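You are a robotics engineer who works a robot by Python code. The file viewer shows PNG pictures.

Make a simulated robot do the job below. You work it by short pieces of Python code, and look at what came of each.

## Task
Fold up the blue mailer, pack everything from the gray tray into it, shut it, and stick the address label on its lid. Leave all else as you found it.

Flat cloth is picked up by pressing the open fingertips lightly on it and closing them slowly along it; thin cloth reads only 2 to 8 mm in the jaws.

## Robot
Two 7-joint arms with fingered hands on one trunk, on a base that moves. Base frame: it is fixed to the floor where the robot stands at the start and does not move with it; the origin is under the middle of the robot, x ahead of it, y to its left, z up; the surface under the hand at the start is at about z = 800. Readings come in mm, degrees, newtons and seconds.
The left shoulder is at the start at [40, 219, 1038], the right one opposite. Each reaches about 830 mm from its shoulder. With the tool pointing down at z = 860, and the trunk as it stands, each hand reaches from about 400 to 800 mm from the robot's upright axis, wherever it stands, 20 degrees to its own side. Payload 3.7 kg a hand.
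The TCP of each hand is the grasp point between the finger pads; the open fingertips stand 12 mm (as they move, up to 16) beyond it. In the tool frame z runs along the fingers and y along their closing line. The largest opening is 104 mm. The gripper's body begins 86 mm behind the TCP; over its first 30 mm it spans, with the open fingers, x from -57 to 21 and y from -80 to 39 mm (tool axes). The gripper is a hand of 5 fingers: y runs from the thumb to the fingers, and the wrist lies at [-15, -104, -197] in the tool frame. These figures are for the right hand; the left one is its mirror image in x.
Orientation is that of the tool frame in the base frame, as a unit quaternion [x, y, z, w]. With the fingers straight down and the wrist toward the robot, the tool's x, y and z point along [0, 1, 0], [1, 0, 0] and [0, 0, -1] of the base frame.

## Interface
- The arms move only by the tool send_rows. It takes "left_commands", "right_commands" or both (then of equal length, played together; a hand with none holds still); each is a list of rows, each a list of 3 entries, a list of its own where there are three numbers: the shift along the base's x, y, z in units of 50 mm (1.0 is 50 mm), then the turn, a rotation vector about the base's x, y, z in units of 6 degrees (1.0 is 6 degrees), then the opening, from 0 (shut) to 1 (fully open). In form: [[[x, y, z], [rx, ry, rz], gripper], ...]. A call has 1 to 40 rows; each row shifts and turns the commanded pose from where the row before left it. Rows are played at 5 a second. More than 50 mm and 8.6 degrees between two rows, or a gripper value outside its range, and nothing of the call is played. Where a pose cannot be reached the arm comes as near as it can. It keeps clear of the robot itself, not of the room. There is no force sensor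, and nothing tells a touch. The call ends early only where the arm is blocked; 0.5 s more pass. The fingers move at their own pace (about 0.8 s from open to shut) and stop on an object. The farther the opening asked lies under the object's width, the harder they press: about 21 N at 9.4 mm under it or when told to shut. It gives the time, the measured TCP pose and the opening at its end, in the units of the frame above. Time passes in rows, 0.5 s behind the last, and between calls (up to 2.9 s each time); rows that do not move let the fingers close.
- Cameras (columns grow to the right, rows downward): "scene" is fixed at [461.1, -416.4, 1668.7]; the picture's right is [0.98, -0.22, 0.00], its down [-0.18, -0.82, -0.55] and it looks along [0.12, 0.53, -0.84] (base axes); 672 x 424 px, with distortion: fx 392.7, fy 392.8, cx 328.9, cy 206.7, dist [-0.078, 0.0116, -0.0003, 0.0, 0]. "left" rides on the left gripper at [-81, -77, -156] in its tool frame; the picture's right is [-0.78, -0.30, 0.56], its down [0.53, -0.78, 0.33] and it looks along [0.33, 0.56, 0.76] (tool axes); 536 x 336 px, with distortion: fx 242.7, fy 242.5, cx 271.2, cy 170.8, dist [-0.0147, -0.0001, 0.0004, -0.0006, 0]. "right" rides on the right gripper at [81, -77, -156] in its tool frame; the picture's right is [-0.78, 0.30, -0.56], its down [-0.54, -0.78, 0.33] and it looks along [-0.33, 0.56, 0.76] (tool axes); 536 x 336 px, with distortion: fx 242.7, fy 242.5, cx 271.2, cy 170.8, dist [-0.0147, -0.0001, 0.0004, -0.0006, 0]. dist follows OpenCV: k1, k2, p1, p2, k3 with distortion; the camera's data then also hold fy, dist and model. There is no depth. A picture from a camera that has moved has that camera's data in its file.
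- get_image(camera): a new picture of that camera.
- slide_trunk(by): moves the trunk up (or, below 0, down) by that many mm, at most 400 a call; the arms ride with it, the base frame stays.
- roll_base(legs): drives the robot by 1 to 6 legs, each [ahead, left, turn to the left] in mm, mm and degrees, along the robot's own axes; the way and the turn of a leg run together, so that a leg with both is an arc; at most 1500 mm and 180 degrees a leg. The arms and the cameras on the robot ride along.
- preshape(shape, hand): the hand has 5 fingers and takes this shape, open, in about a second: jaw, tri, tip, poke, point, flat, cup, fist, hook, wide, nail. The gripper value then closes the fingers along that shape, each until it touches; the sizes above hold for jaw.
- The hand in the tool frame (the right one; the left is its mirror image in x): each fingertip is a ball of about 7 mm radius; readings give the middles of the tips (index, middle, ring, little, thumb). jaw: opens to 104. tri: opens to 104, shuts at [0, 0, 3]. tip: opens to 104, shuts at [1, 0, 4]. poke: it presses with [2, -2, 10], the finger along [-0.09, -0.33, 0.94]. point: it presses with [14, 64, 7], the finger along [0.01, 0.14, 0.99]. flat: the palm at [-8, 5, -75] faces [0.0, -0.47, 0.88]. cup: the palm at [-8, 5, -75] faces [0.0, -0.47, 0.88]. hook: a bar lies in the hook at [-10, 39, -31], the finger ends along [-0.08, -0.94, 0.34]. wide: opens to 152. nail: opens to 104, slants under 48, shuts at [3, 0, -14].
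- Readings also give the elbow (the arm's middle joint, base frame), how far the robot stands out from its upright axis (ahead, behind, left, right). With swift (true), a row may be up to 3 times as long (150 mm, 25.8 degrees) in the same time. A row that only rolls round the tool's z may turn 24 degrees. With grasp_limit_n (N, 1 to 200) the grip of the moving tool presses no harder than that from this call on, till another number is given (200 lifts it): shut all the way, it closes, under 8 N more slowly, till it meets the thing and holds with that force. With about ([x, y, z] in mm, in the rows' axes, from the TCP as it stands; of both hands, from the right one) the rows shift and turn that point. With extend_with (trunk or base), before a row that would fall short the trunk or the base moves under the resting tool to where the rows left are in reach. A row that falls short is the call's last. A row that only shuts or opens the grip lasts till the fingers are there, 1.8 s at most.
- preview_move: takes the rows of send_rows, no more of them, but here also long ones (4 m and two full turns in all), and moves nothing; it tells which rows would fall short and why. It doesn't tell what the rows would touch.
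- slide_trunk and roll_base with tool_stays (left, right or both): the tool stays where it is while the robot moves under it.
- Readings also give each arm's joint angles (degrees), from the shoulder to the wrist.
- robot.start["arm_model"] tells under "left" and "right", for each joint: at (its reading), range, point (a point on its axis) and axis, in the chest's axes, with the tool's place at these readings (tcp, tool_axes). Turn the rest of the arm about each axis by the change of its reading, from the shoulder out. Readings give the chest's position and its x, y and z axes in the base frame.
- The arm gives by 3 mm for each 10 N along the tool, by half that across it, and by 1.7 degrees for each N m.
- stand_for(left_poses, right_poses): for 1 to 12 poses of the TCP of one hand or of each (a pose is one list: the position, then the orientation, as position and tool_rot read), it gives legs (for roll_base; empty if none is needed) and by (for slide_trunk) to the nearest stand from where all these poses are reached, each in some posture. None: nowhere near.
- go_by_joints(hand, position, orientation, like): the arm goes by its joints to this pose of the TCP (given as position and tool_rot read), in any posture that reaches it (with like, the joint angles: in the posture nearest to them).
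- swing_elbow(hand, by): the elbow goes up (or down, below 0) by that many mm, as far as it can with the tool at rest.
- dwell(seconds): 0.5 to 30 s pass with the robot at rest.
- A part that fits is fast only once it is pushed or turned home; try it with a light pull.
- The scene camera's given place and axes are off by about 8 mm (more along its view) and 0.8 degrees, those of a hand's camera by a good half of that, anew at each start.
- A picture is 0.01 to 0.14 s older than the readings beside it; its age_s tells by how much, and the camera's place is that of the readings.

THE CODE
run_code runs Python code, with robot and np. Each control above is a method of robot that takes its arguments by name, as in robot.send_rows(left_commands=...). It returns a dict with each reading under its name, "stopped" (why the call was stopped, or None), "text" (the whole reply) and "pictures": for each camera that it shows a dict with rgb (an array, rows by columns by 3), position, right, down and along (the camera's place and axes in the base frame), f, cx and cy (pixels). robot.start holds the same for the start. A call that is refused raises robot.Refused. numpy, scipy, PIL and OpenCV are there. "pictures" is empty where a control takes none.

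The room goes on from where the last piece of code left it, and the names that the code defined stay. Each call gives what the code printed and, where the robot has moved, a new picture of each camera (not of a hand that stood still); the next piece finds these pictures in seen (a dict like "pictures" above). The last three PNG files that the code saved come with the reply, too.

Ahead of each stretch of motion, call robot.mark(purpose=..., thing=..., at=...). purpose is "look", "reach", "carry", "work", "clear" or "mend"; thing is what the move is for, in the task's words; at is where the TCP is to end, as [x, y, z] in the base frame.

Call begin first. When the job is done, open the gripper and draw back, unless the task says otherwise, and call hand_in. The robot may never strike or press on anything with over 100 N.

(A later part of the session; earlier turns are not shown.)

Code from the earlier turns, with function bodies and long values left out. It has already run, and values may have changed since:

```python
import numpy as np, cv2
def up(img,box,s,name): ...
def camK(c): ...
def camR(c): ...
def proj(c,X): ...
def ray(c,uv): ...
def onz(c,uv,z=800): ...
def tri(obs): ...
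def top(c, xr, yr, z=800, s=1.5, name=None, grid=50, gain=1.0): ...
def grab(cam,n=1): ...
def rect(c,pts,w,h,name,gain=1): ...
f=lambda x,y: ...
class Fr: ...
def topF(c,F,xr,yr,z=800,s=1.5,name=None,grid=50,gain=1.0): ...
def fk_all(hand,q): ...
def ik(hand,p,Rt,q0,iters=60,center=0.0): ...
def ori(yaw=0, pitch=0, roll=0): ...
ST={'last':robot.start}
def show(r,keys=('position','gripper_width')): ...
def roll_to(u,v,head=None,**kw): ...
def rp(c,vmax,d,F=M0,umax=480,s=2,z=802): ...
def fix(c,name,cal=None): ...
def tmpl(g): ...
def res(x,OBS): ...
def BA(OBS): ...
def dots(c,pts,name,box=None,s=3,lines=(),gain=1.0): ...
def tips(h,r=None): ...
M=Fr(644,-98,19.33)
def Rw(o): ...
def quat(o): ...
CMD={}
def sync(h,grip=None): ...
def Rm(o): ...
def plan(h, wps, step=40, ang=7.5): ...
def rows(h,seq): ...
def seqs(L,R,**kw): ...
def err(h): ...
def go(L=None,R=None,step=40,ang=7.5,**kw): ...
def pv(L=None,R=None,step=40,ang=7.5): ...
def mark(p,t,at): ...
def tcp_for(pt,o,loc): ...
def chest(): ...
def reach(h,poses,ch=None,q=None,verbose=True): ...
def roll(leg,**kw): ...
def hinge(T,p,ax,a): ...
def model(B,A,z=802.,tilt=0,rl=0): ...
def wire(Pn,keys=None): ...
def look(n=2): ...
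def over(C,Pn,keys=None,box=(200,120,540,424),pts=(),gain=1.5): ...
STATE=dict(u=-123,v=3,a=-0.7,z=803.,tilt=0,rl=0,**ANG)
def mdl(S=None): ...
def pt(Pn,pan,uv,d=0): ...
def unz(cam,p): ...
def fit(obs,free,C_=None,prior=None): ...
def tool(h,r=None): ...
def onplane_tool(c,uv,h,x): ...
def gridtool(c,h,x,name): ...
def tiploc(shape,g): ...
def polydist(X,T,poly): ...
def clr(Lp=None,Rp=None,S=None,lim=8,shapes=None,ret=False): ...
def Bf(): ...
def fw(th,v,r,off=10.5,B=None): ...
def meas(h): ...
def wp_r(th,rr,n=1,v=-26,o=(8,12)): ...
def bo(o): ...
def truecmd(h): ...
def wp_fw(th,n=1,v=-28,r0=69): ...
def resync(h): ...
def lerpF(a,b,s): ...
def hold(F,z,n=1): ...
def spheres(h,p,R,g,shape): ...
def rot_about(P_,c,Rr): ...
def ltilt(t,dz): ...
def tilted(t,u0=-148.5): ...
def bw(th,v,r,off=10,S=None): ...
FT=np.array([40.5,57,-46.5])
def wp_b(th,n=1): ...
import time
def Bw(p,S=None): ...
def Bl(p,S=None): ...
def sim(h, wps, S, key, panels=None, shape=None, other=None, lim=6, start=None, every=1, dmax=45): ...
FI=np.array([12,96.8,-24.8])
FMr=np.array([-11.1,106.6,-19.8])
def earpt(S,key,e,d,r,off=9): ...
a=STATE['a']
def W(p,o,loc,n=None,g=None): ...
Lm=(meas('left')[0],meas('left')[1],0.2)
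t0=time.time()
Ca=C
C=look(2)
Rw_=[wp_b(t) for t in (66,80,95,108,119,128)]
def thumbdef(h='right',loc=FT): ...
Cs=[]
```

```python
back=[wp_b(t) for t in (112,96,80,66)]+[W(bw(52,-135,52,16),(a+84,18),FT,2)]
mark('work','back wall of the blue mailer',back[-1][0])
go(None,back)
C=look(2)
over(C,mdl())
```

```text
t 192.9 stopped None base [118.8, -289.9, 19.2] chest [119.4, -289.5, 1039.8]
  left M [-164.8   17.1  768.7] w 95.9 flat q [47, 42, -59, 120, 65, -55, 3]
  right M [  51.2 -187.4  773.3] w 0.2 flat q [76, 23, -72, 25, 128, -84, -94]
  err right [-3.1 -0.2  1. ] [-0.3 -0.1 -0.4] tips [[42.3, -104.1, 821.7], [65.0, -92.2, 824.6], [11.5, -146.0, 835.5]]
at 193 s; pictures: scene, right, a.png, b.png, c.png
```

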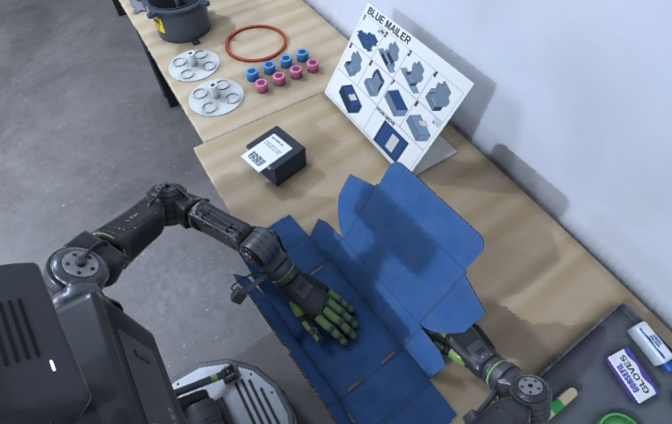

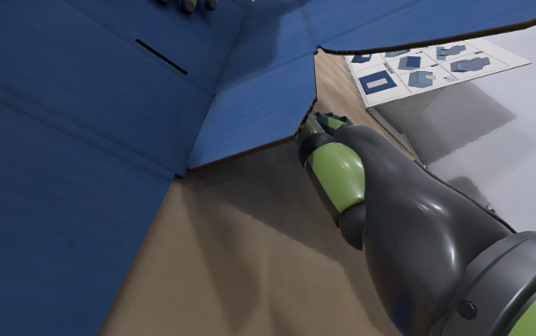

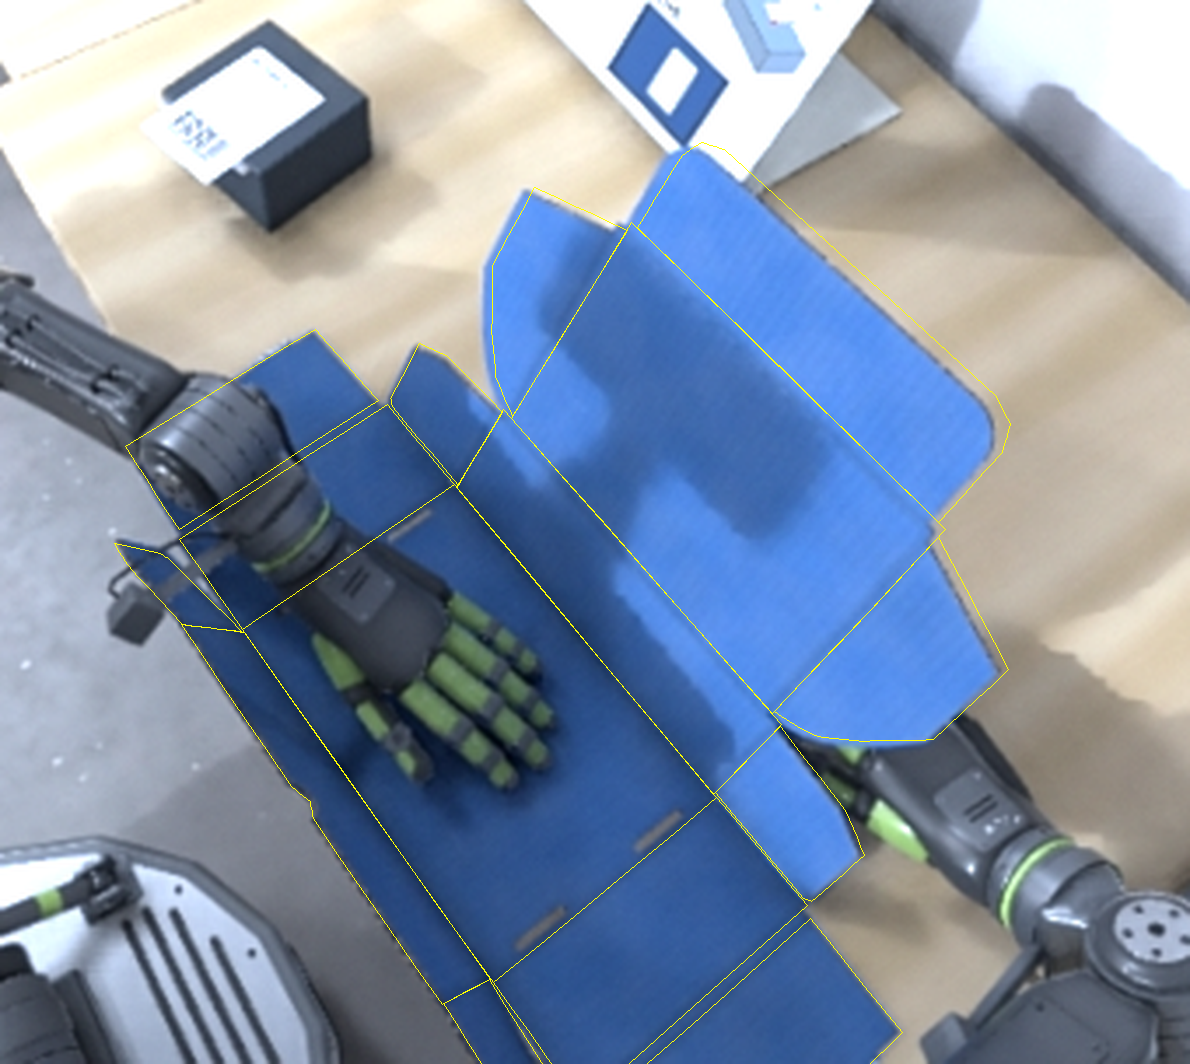

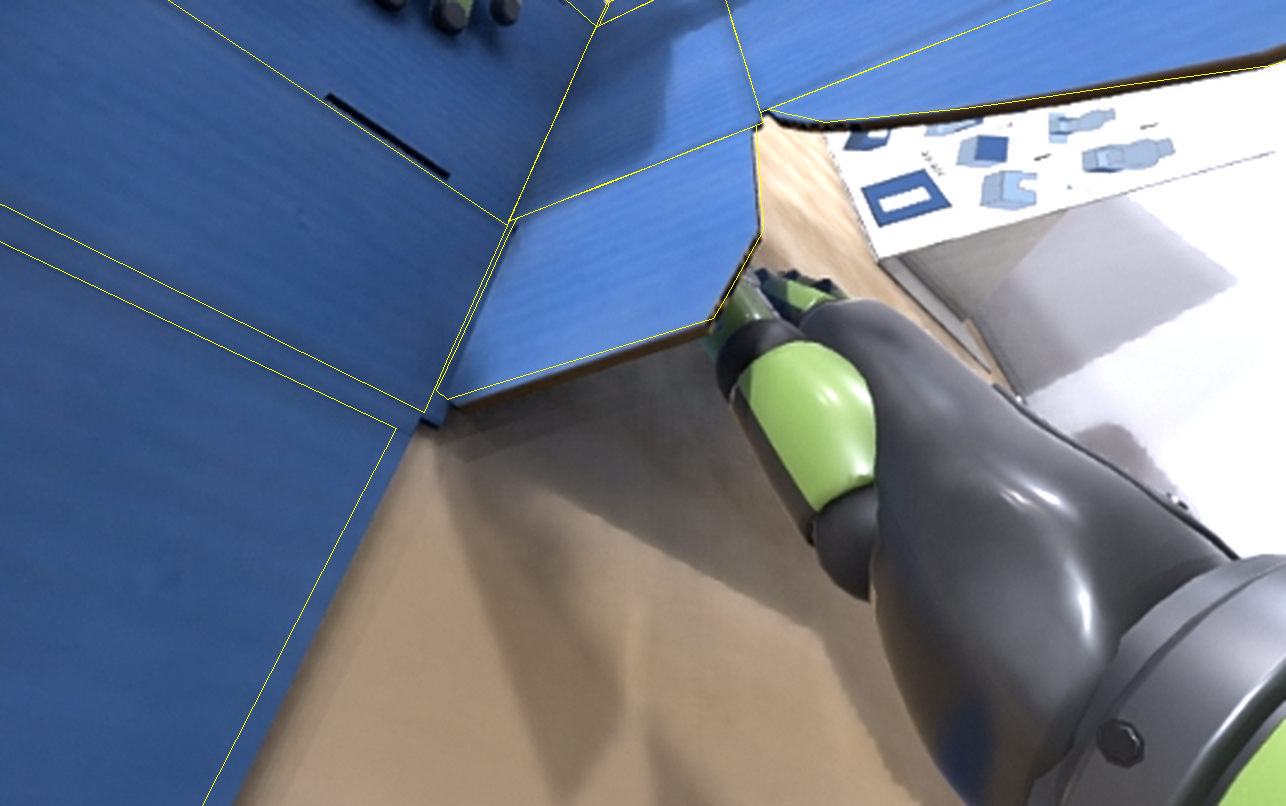

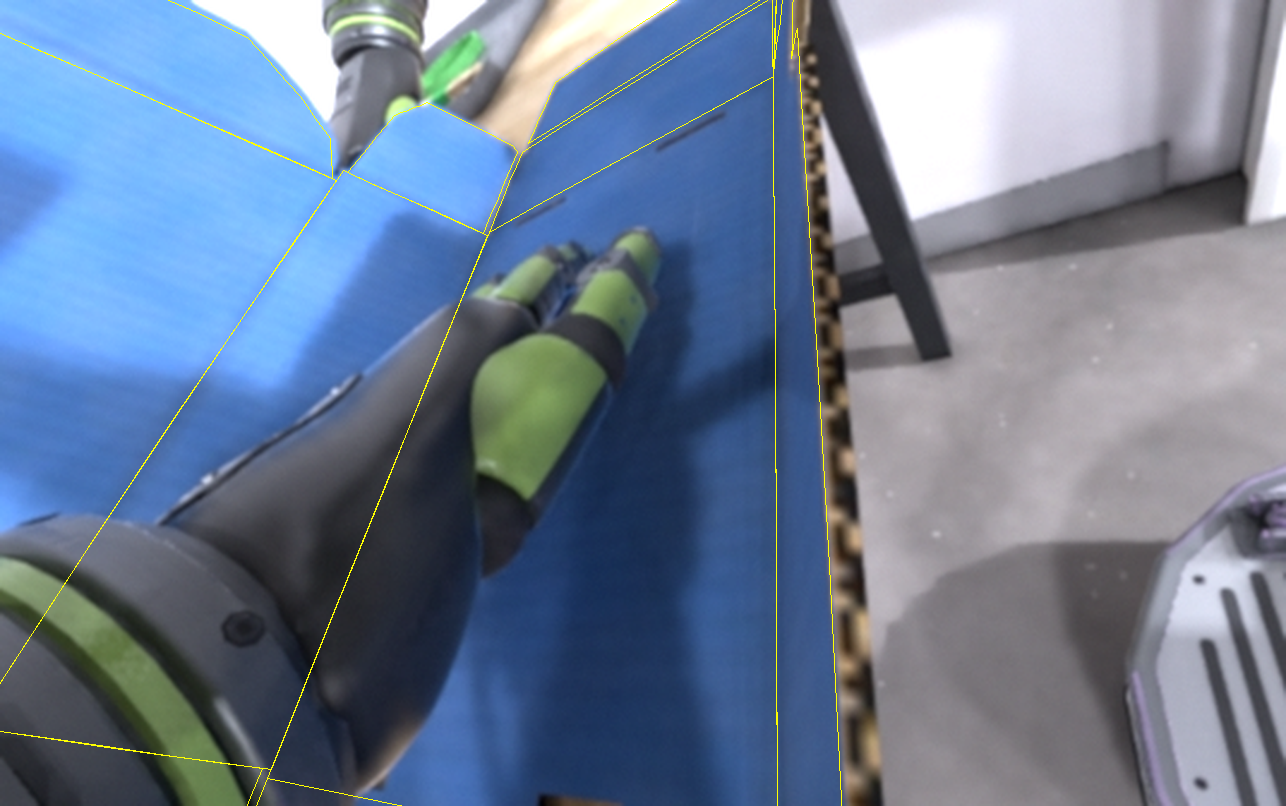

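```python
STATE.update(u=-127.8,v=-22.8,a=5.1,b=62.5,lid=0,eBR=1,dR=2,dL=0)
S1=dict(STATE); a=STATE['a']
back=[W(earpt(S1,'eBR',0,64,40,19),(a+72,12),FI,3)]
sweep=[W(earpt(S1,'eBR',e,d,r),(a+y,p),FI,1) for e,d,r,y,p in ((14,62,38,68,8),(34,62,36,65,4),(54,64,34,62,0),(74,66,33,59,-4),(93,67,32,55,-7),(110,68,32,51,-10),(124,68,32,46,-12),(135,68,32,41,-14))]
Lm=(meas('left')[0],meas('left')[1],0.2)
sim('right',back+sweep,S1,'eBR',other=Lm)
pv(None,back+sweep)
```

```text
0 eBR 6 eBR thumb d1 [131, -207, -14] | 
1 eBR 16 eBR thumb d1 [125, -194, -12] | 
2 eBR 18 eBR thumb d10 [119, -227, -8] | 
3 eBR 21 eBR index d1 [134, -209, -12] | 
4 eBR 37 eBR index d1 [132, -210, -12] | 
5 eBR 56 eBR index d1 [120, -193, -11] | 
6 eBR 76 eBR index d1 [119, -195, -11] | 
7 eBR 95 eBR index d1 [118, -196, -11] | 
8 eBR 114 eBR middle d1 [122, -171, -11] | 
9 eBR 133 eBR middle d0 [122, -171, -11] | 
10 eBR 147 eBR middle d0 [121, -171, -11] | 
11 every row is in reach
right fingertips at the last pose, as now bent (base frame): [[614.0, -223.0, 853.0], [639.0, -221.0, 849.0], [656.0, -238.0, 855.0], [668.0, -264.0, 872.0], [575.0, -237.0, 887.0]]
at 193 s; pictures: scene
```

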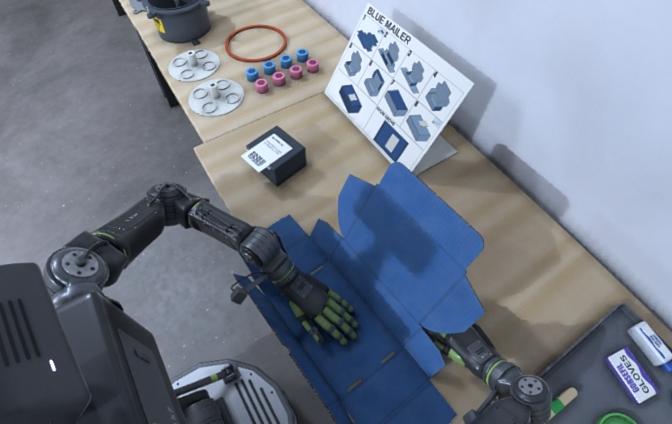

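```python
mark('work','right rear ear of the blue mailer',sweep[-1][0])
go(None,back+sweep)
C=look(2)
STATE['eBR']=140; STATE['b']=58
over(C,mdl())
```

```text
t 196.4 stopped None base [118.8, -289.9, 19.2] chest [119.3, -290.5, 1038.1]
  left M [-165.2   17.7  768.6] w 95.9 flat q [48, 43, -60, 120, 66, -55, 3]
  right M [-129.5 -183.4  854.1] w 96.1 flat q [92, 54, -86, 114, 87, -73, 15]
  err right [-0.6  2.1 -1.3] [-0.2 -0.2 -0.5] tips [[-68.7, -103.7, 855.0], [-46.8, -113.7, 848.2], [-111.9, -106.9, 885.8]]
at 196 s; pictures: scene, right, a.png, b.png, c.png
```

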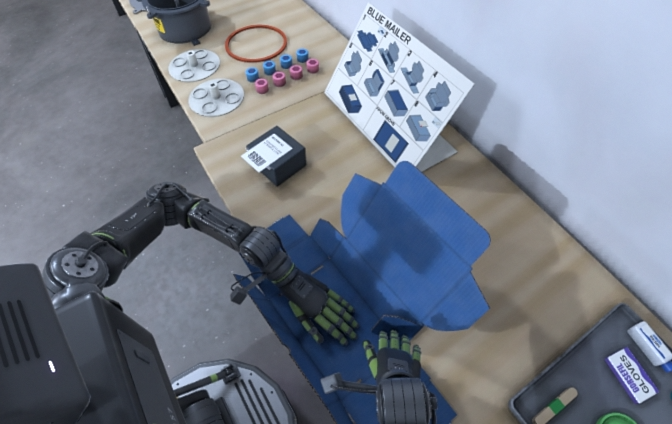

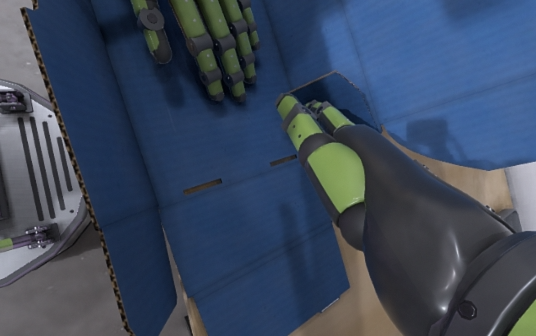

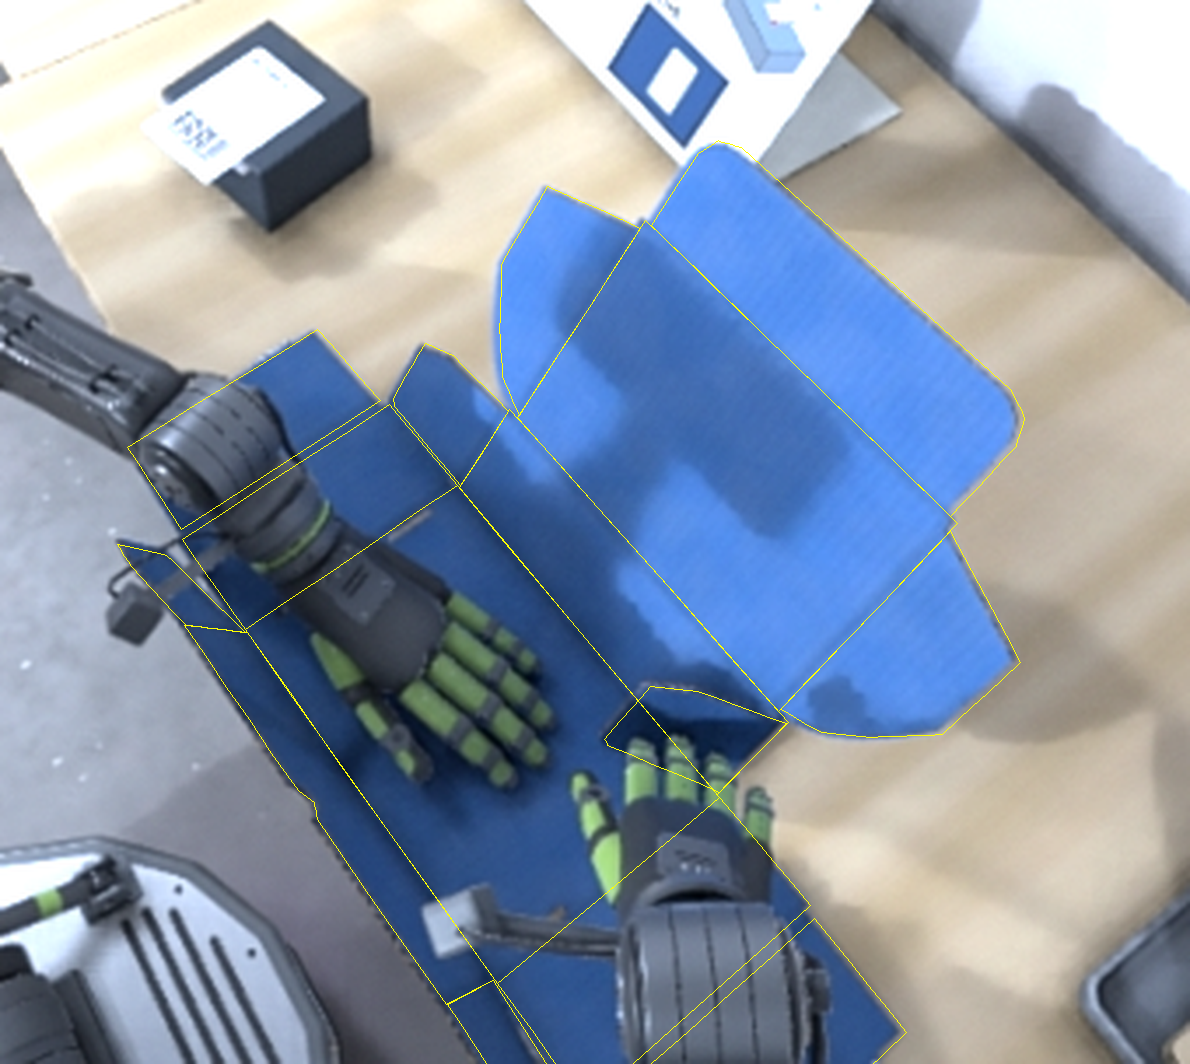

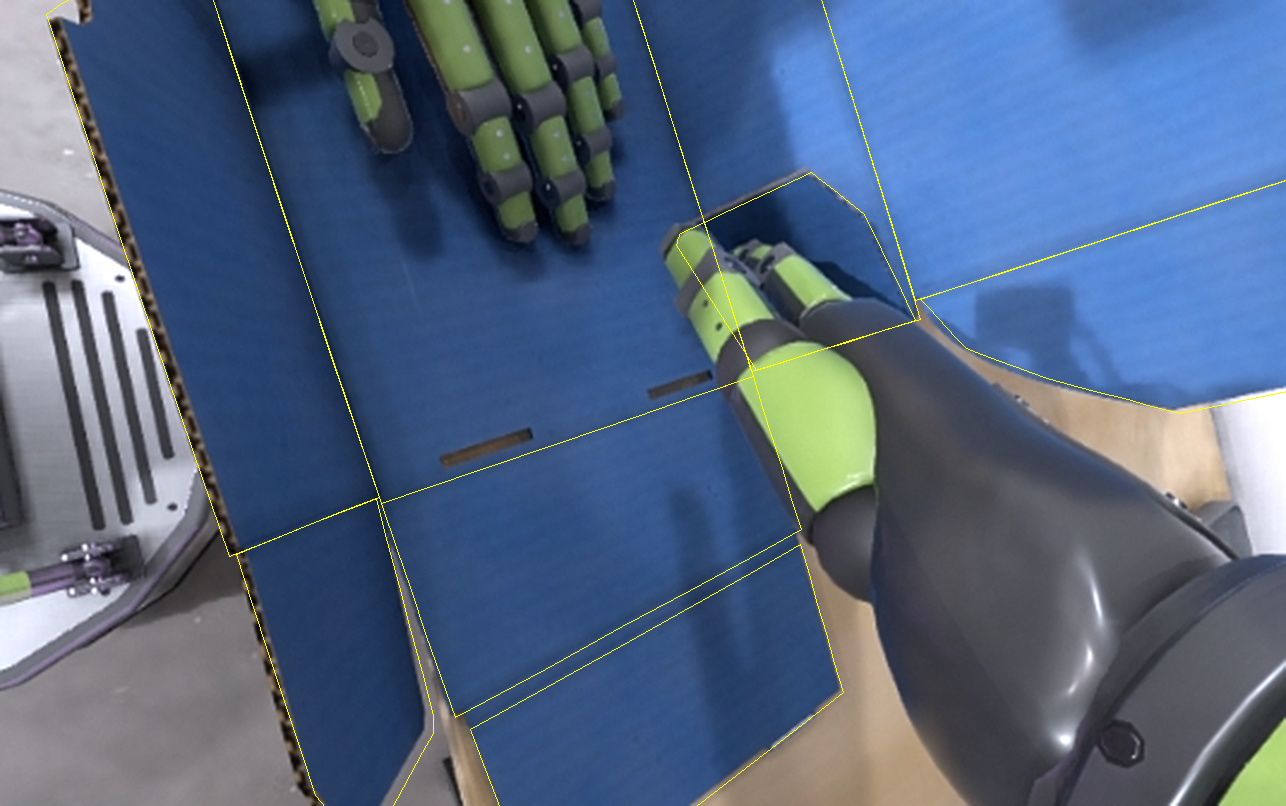

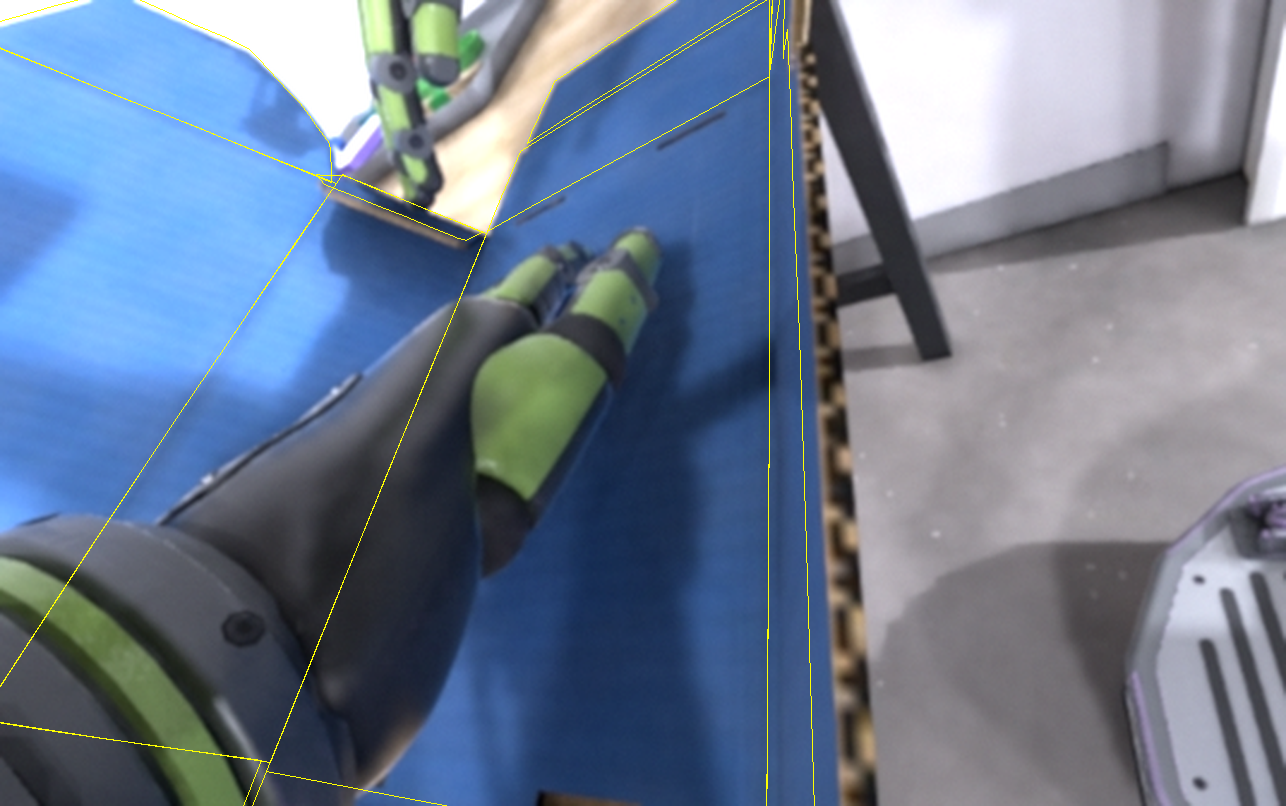

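```python
S0=dict(STATE,b=62,eBR=140)
S1=dict(STATE,u=-149,v=-55,a=0,b=62,eBR=70,eFR=-4)
def rigid(P_,Sa,Sb):
    A=Fr(Sa['u'],Sa['v'],Sa['a']);B_=Fr(Sb['u'],Sb['v'],Sb['a'])
    return (B_.w(A.l(P_[0])),B_.R@A.R.T@Rm(P_[1]),P_[2])
Lt=rigid(CMD['left'],STATE,S1)
a=STATE['a']
rel=[W(earpt(S0,'eBR',108,66,34,12),(a+52,-11),FI,1),W(earpt(S0,'eBR',75,70,40,22),(a+58,-7),FI,1)]
tr=[W(Bw([-40,-250,75],S1),(66,0),FMr,3),W(Bw([-125,-238,48],S1),(70,6),FMr,3),W(earpt(S1,'eFR',-4,50,40,40),(72,8),FMr,1)]
sw=[W(earpt(S1,'eFR',e,d,r,off),(y,p),FMr,1) for e,d,r,off,y,p in ((5,48,38,22,73,8),(25,54,36,17,75,6),(45,60,35,12,78,4),(65,64,34,9,82,2),(85,66,33,9,87,0),(103,68,33,11,92,-2),(118,70,33,14,97,-4),(130,72,33,17,102,-6))]
Lm1=rigid(Lm,STATE,S1)
print('transfer'); sim('right',tr,S1,'eFR',other=Lm1,start=(rel[-1][0],rel[-1][1],0.2),lim=12)
print('sweep'); sim('right',sw,S1,'eFR',other=Lm1,start=(tr[-1][0],tr[-1][1],0.2))
Lw=[(None,None,None,2),(Lt[0],Lt[1],None,4)]
pv(Lw,rel+tr+sw)
```

```text
transfer
0 eFR -4 eFR thenar d115 [-158, -222, 126] | r:eBR index-3,middle7
1 eFR -4 eFR thumb d89 [-152, -212, 97] | 
2 eFR -4 eFR thumb d68 [-168, -239, 67] | 
3 eFR -4 eFR index d64 [-148, -246, 62] | 
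4 eFR -4 eFR index d40 [-153, -244, 32] | 
5 eFR -4 eFR index d27 [-157, -243, 2] | 
6 eFR -4 eFR middle d21 [-146, -239, -7] | 
7 eFR -4 eFR ring d7 [-131, -225, -6] | 
8 eFR -4 eFR little d4 [-122, -222, -3] | 
sweep
0 eFR 12 eFR ring d1 [-143, -211, -13] | 
1 eFR 28 eFR ring d1 [-116, -204, -12] | 
2 eFR 46 eFR ring d0 [-115, -212, -11] | 
3 eFR 67 eFR middle d1 [-120, -193, -11] | 
4 eFR 87 eFR middle d1 [-119, -195, -11] | 
5 eFR 103 eFR middle d0 [-118, -197, -11] | 
6 eFR 116 eFR middle d1 [-119, -199, -12] | 
7 eFR 125 eFR middle d0 [-118, -202, -11] | 
21 every row is in reach
left fingertips at the last pose, as now bent (base frame): [[527.0, -242.0, 798.0], [550.0, -237.0, 793.0], [562.0, -216.0, 794.0], [565.0, -183.0, 801.0], [479.0, -226.0, 817.0]]
right fingertips at the last pose, as now bent (base frame): [[501.0, -322.0, 867.0], [515.0, -303.0, 861.0], [539.0, -298.0, 866.0], [568.0, -305.0, 880.0], [495.0, -369.0, 893.0]]
at 196 s; pictures: scene
```

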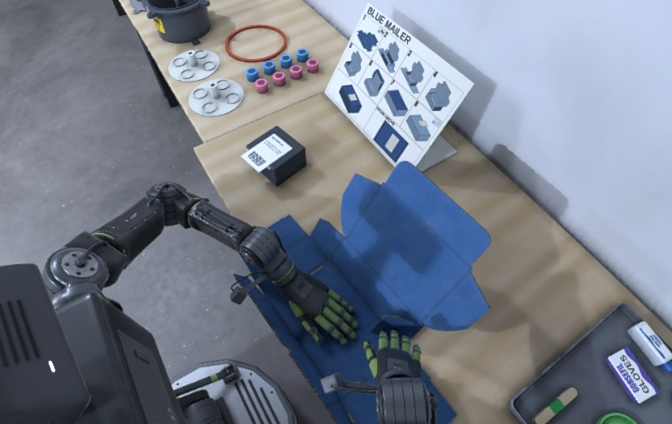

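```python
tr=[W(Bw([-40,-255,78],S1),(66,0),FMr,3),W(Bw([-120,-245,52],S1),(69,6),FMr,2),W(earpt(S1,'eFR',-4,72,38,48),(70,8),FMr,1)]
mark('reach','right front ear of the blue mailer',tr[-1][0])
go(Lw,rel+tr)
STATE.update(S1)
C=look(2)
over(C,mdl())
```

```text
t 200.0 stopped None base [118.8, -289.9, 19.2] chest [117.3, -292.2, 1037.5]
  left M [-181.6  -10.8  768.2] w 95.9 flat q [48, 38, -61, 120, 65, -57, 2]
  right M [-344.1 -344.6  780. ] w 96.1 flat q [80, 117, -101, 130, 127, -54, -78]
  err left [ 0.5 -2.5  9. ] [-2.9 -1.7  1.1] tips [[-158.2, -97.5, 812.0], [-133.9, -100.0, 806.1], [-198.8, -66.1, 827.8]]
  err right [0.2 0.7 1. ] [-0.3 -0.2 -0.3] tips [[-323.9, -254.0, 817.7], [-298.6, -252.7, 813.3], [-365.1, -283.2, 834.2]]
at 200 s; pictures: scene, right, left, a.png, b.png, c.png
```

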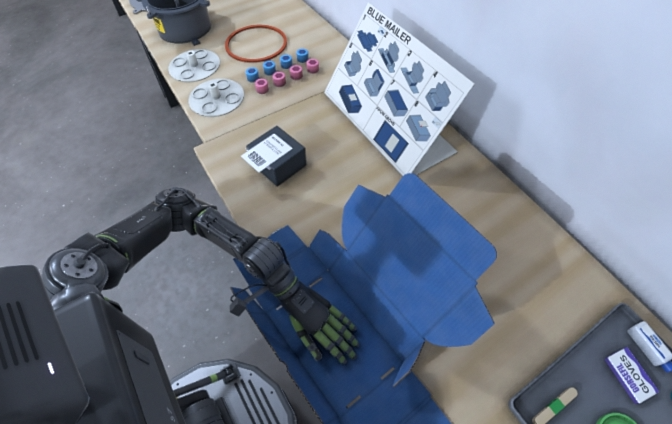

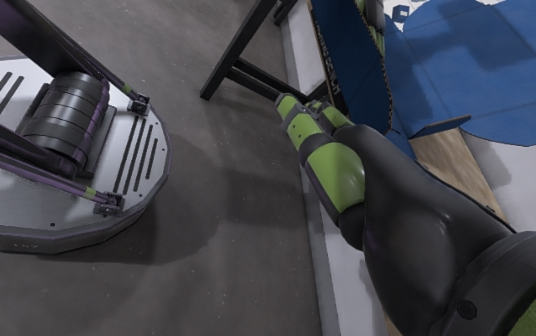

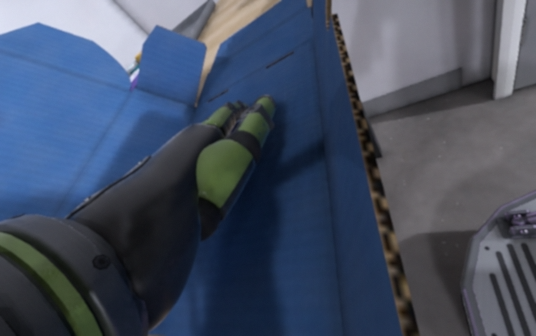

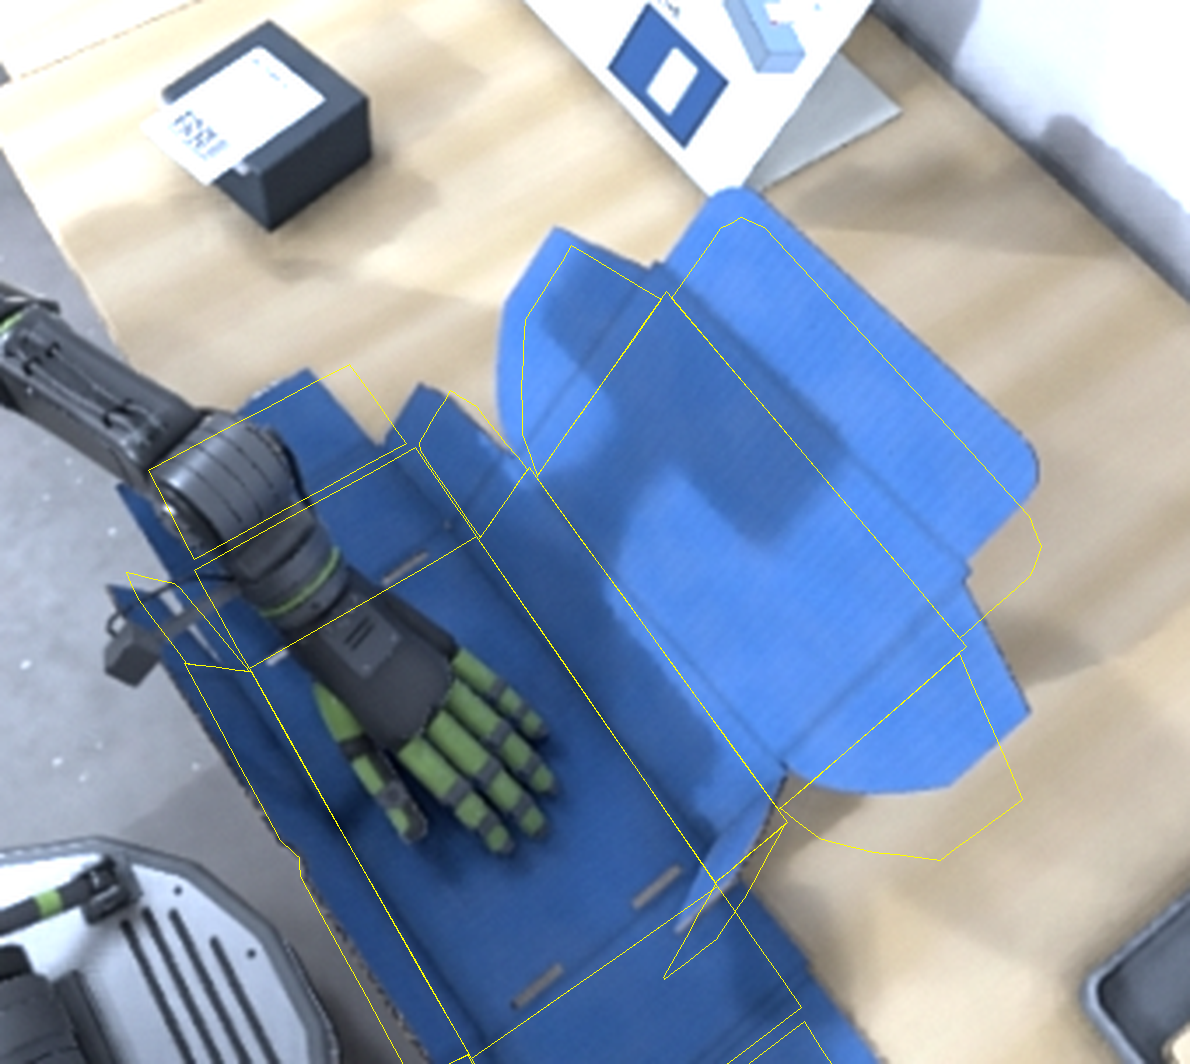

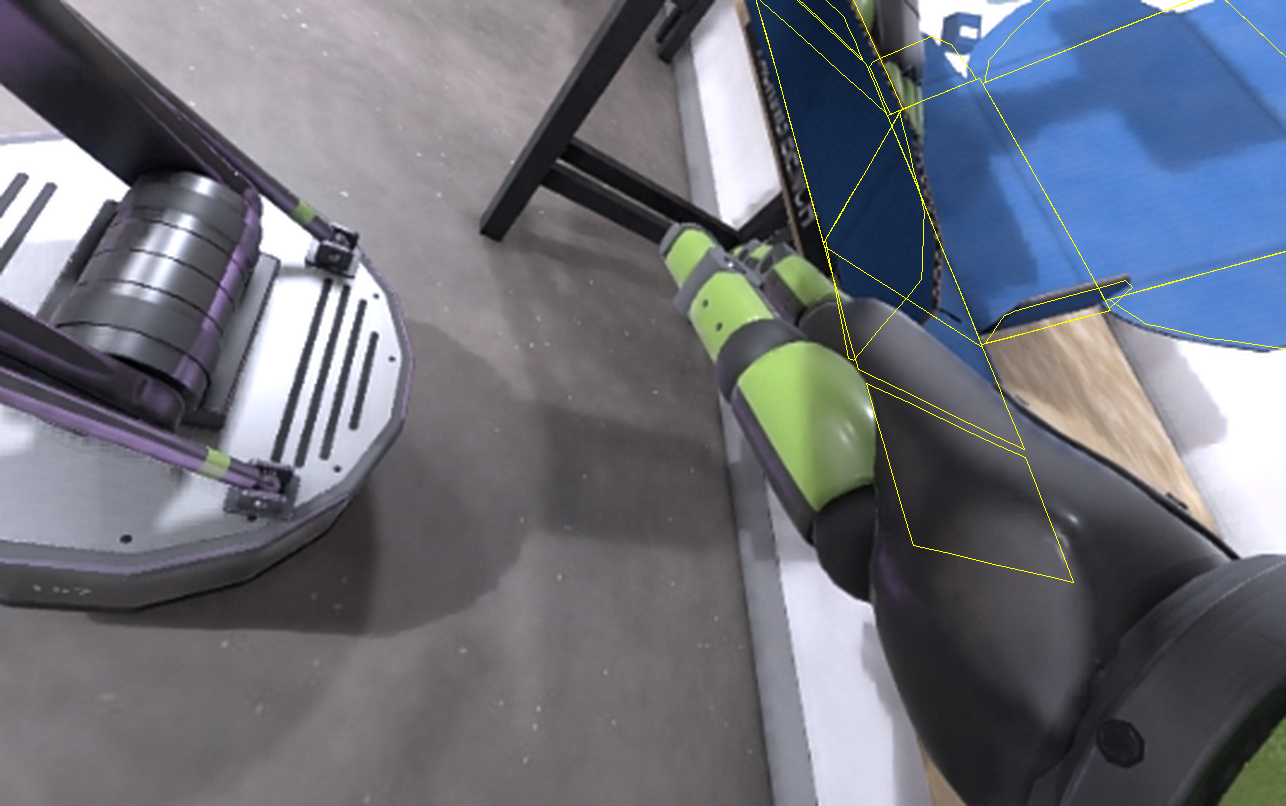

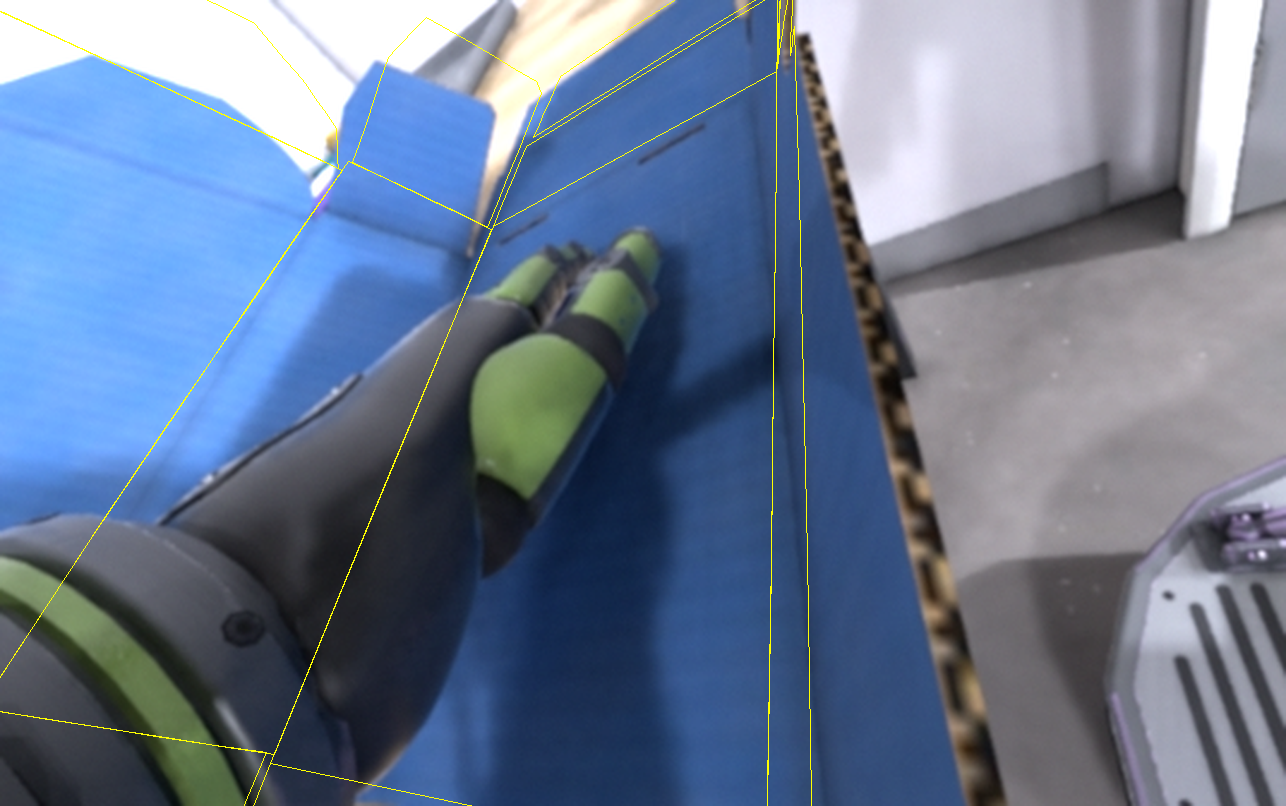

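```python
STATE.update(u=-145,v=-48,a=5,b=56)
fit([('scene','lid',(330,121),(655,264)),('scene','lid',(330,-121),(970,570)),('scene','dR',(300,-189.6),(1030,712)),('scene','dL',(300,189.6),(557,227)),('scene','base',(45.3,-125.6),(657,887)),('scene','base',(-45.3,-125.6),(537,986)),('scene','base',(45.3,125.6),(404,568)),('scene','sL',(85.5,210),(384,443)),('scene','iL',(80,292.7),(306,369)),('scene','iL',(-80,292.7),(117,487)),('scene','eBL',(146,210),(421,383)),
('left','base',(45.3,-125.6),(525,228)),('left','base',(-45.3,-125.6),(672,144)),('left','eBR',(146,-210),(378,61)),('left','eBR',(157,-186),(345,103)),('left','b',(163,-129),(331,208)),('left','iR',(80,-292.7),(530,103)),('scene','f',(-163,-11),(305,885)),('scene','eFL',(-146,210),(108,586))],['u','v','a','b','lid','eBR','dR','dL','f','eFL'])
over(C,mdl())
```

```text
{'u': -149.9, 'v': -46.5, 'a': 5.1, 'b': 51.6, 'lid': 3.4, 'eBR': 57.7, 'dR': 2.4, 'dL': -1.5, 'f': 63.2, 'eFL': -5.3} res [0.5 1.  0.9 0.3 0.1 0.7 0.3 1.3 0.6 1.3 0.4 0.8 1.2 1.2 1.1 4.4 1.  1.5
 0.5]
at 200 s; pictures: a.png, b.png, c.png
```

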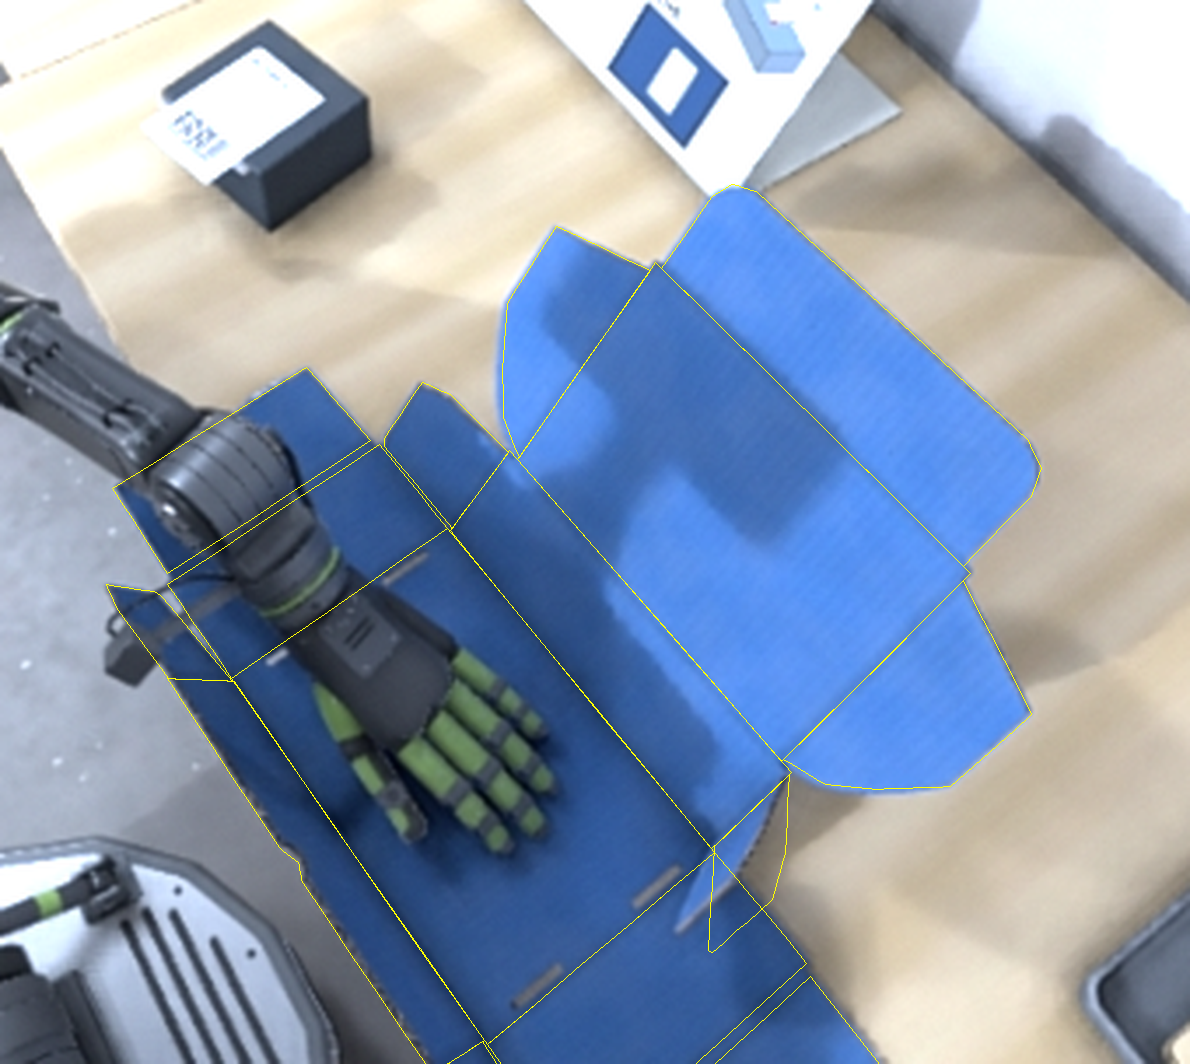

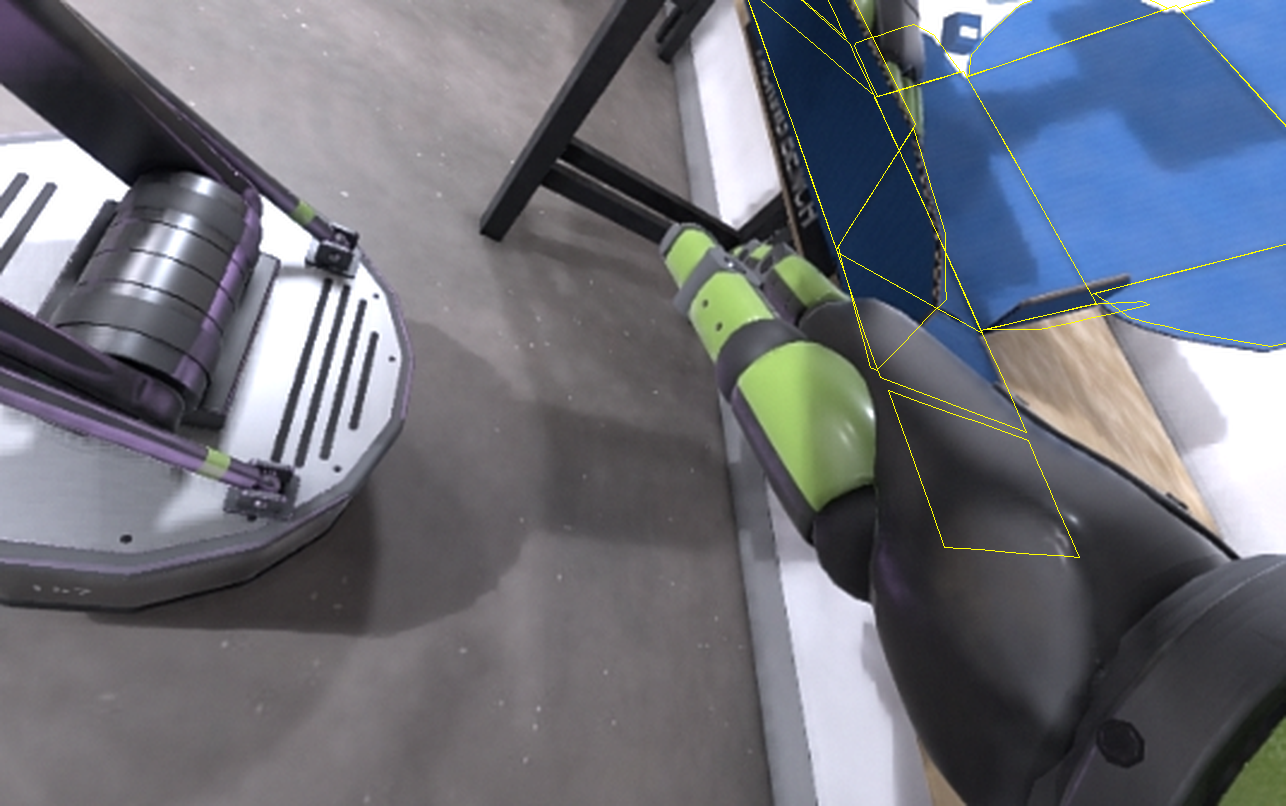

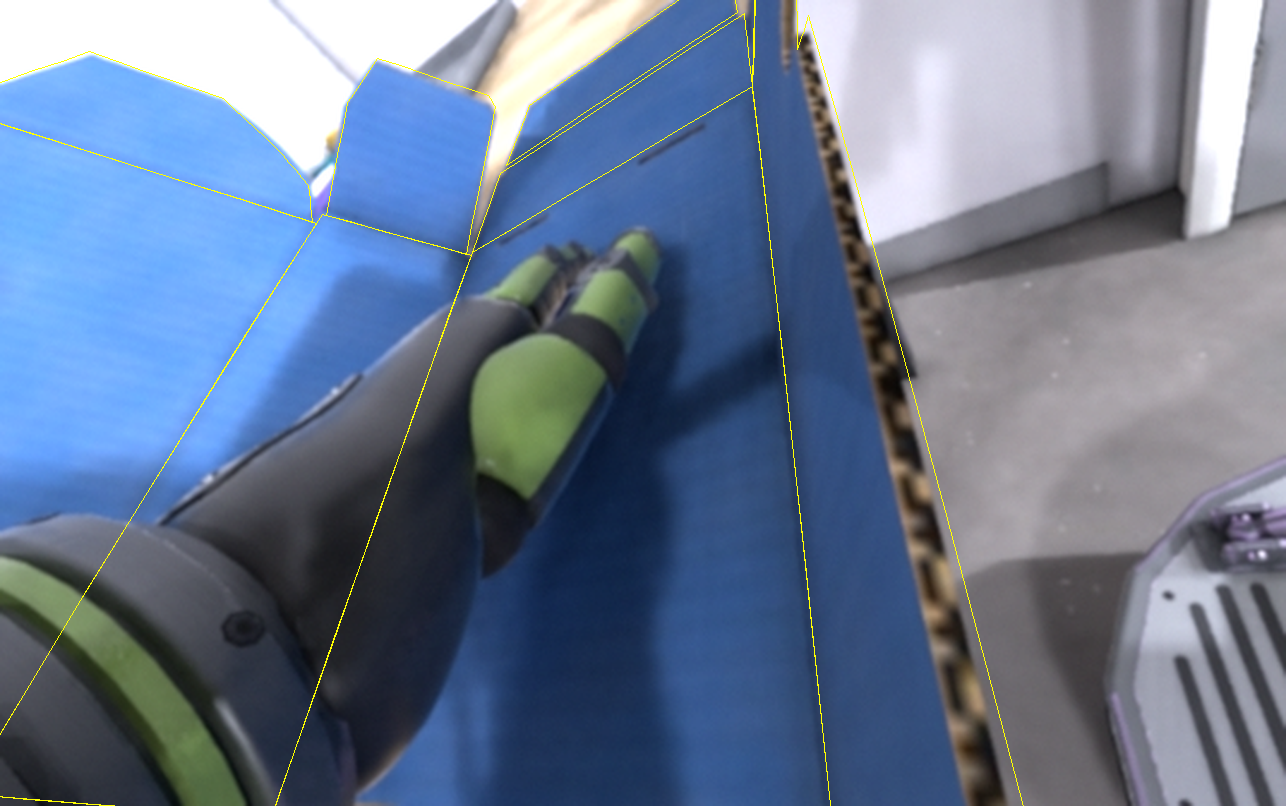

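```python
STATE.update(eBR=75,b=53,lid=1,dL=0)
S2=dict(STATE,u=STATE['u']-24); a=STATE['a']
Lt=rigid(CMD['left'],STATE,S2); Lm=(meas('left')[0],meas('left')[1],0.2); Lm2=rigid(Lm,STATE,S2)
p0=[W(earpt(S2,'eFR',-4,55,38,42),(a+66,8),FMr,2)]
sw=[W(earpt(S2,'eFR',e,d,r,off),(a+y,p),FMr,1) for e,d,r,off,y,p in ((8,36,36,24,67,7),(27,42,35,19,70,6),(46,48,34,14,74,4),(65,56,34,9,79,2),(85,60,33,9,84,0),(103,64,33,10,90,-2),(119,67,33,11,96,-4),(132,69,33,13,102,-6),(141,70,33,15,107,-8))]
sim('right',p0+sw,S2,'eFR',other=Lm2)
Lw=[(Lt[0],Lt[1],None,2)]
pv(Lw,p0+sw)
```

```text
0 eFR -4 eFR ring d13 [-137, -219, -22] | 
1 eFR -4 eFR ring d10 [-144, -216, -21] | 
2 eFR 13 eFR little d0 [-120, -216, -8] | 
3 eFR 26 eFR ring d1 [-115, -194, -11] | 
4 eFR 44 eFR ring d0 [-114, -201, -11] | 
5 eFR 67 eFR middle d0 [-120, -185, -11] | 
6 eFR 87 eFR middle d1 [-118, -189, -11] | 
7 eFR 104 eFR middle d1 [-118, -193, -11] | 
8 eFR 119 eFR middle d0 [-118, -196, -11] | 
9 eFR 130 eFR middle d0 [-119, -198, -11] | 
10 eFR 138 eFR index d0 [-133, -179, -11] | 
11 every row is in reach
left fingertips at the last pose, as now bent (base frame): [[504.0, -250.0, 798.0], [527.0, -245.0, 792.0], [539.0, -223.0, 794.0], [542.0, -191.0, 801.0], [456.0, -234.0, 817.0]]
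right fingertips at the last pose, as now bent (base frame): [[473.0, -318.0, 864.0], [485.0, -296.0, 856.0], [507.0, -288.0, 863.0], [536.0, -288.0, 878.0], [475.0, -364.0, 891.0]]
at 200 s; pictures: scene
```

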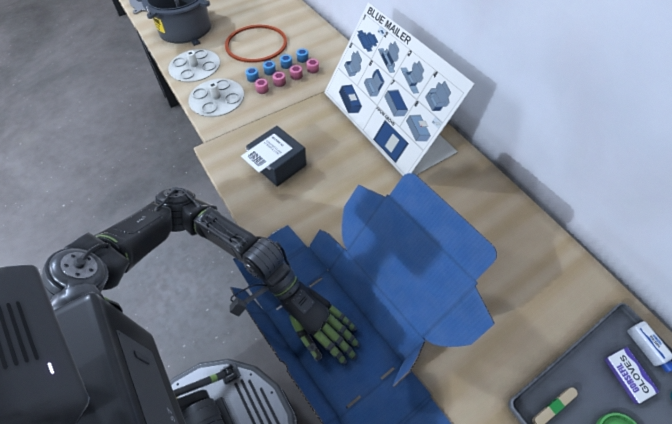

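```python
mark('work','right front ear of the blue mailer',sw[-2][0])
go(Lw,p0+sw[:-1])
STATE.update(S2); STATE['eFR']=125
C=look(2)
over(C,mdl())
```

```text
t 202.7 stopped None base [118.8, -289.9, 19.2] chest [118.8, -289.8, 1040.7]
  left M [-204.8  -10.3  768.3] w 95.9 flat q [46, 40, -62, 125, 61, -57, 6]
  right M [-187.5 -247.8  852.3] w 96.1 flat q [88, 66, -84, 110, 118, -80, -64]
  err left [ 1.3 -2.   9.1] [-3.2 -1.8  1.2] tips [[-181.2, -96.8, 812.4], [-157.0, -99.3, 806.7], [-221.9, -65.4, 828.1]]
  err right [3.7 1.6 1.8] [-0.3 -0.2 -0.6] tips [[-227.3, -156.9, 866.4], [-207.2, -140.5, 860.7], [-244.3, -199.8, 892.7]]
at 203 s; pictures: scene, right, left, a.png, b.png, c.png
```

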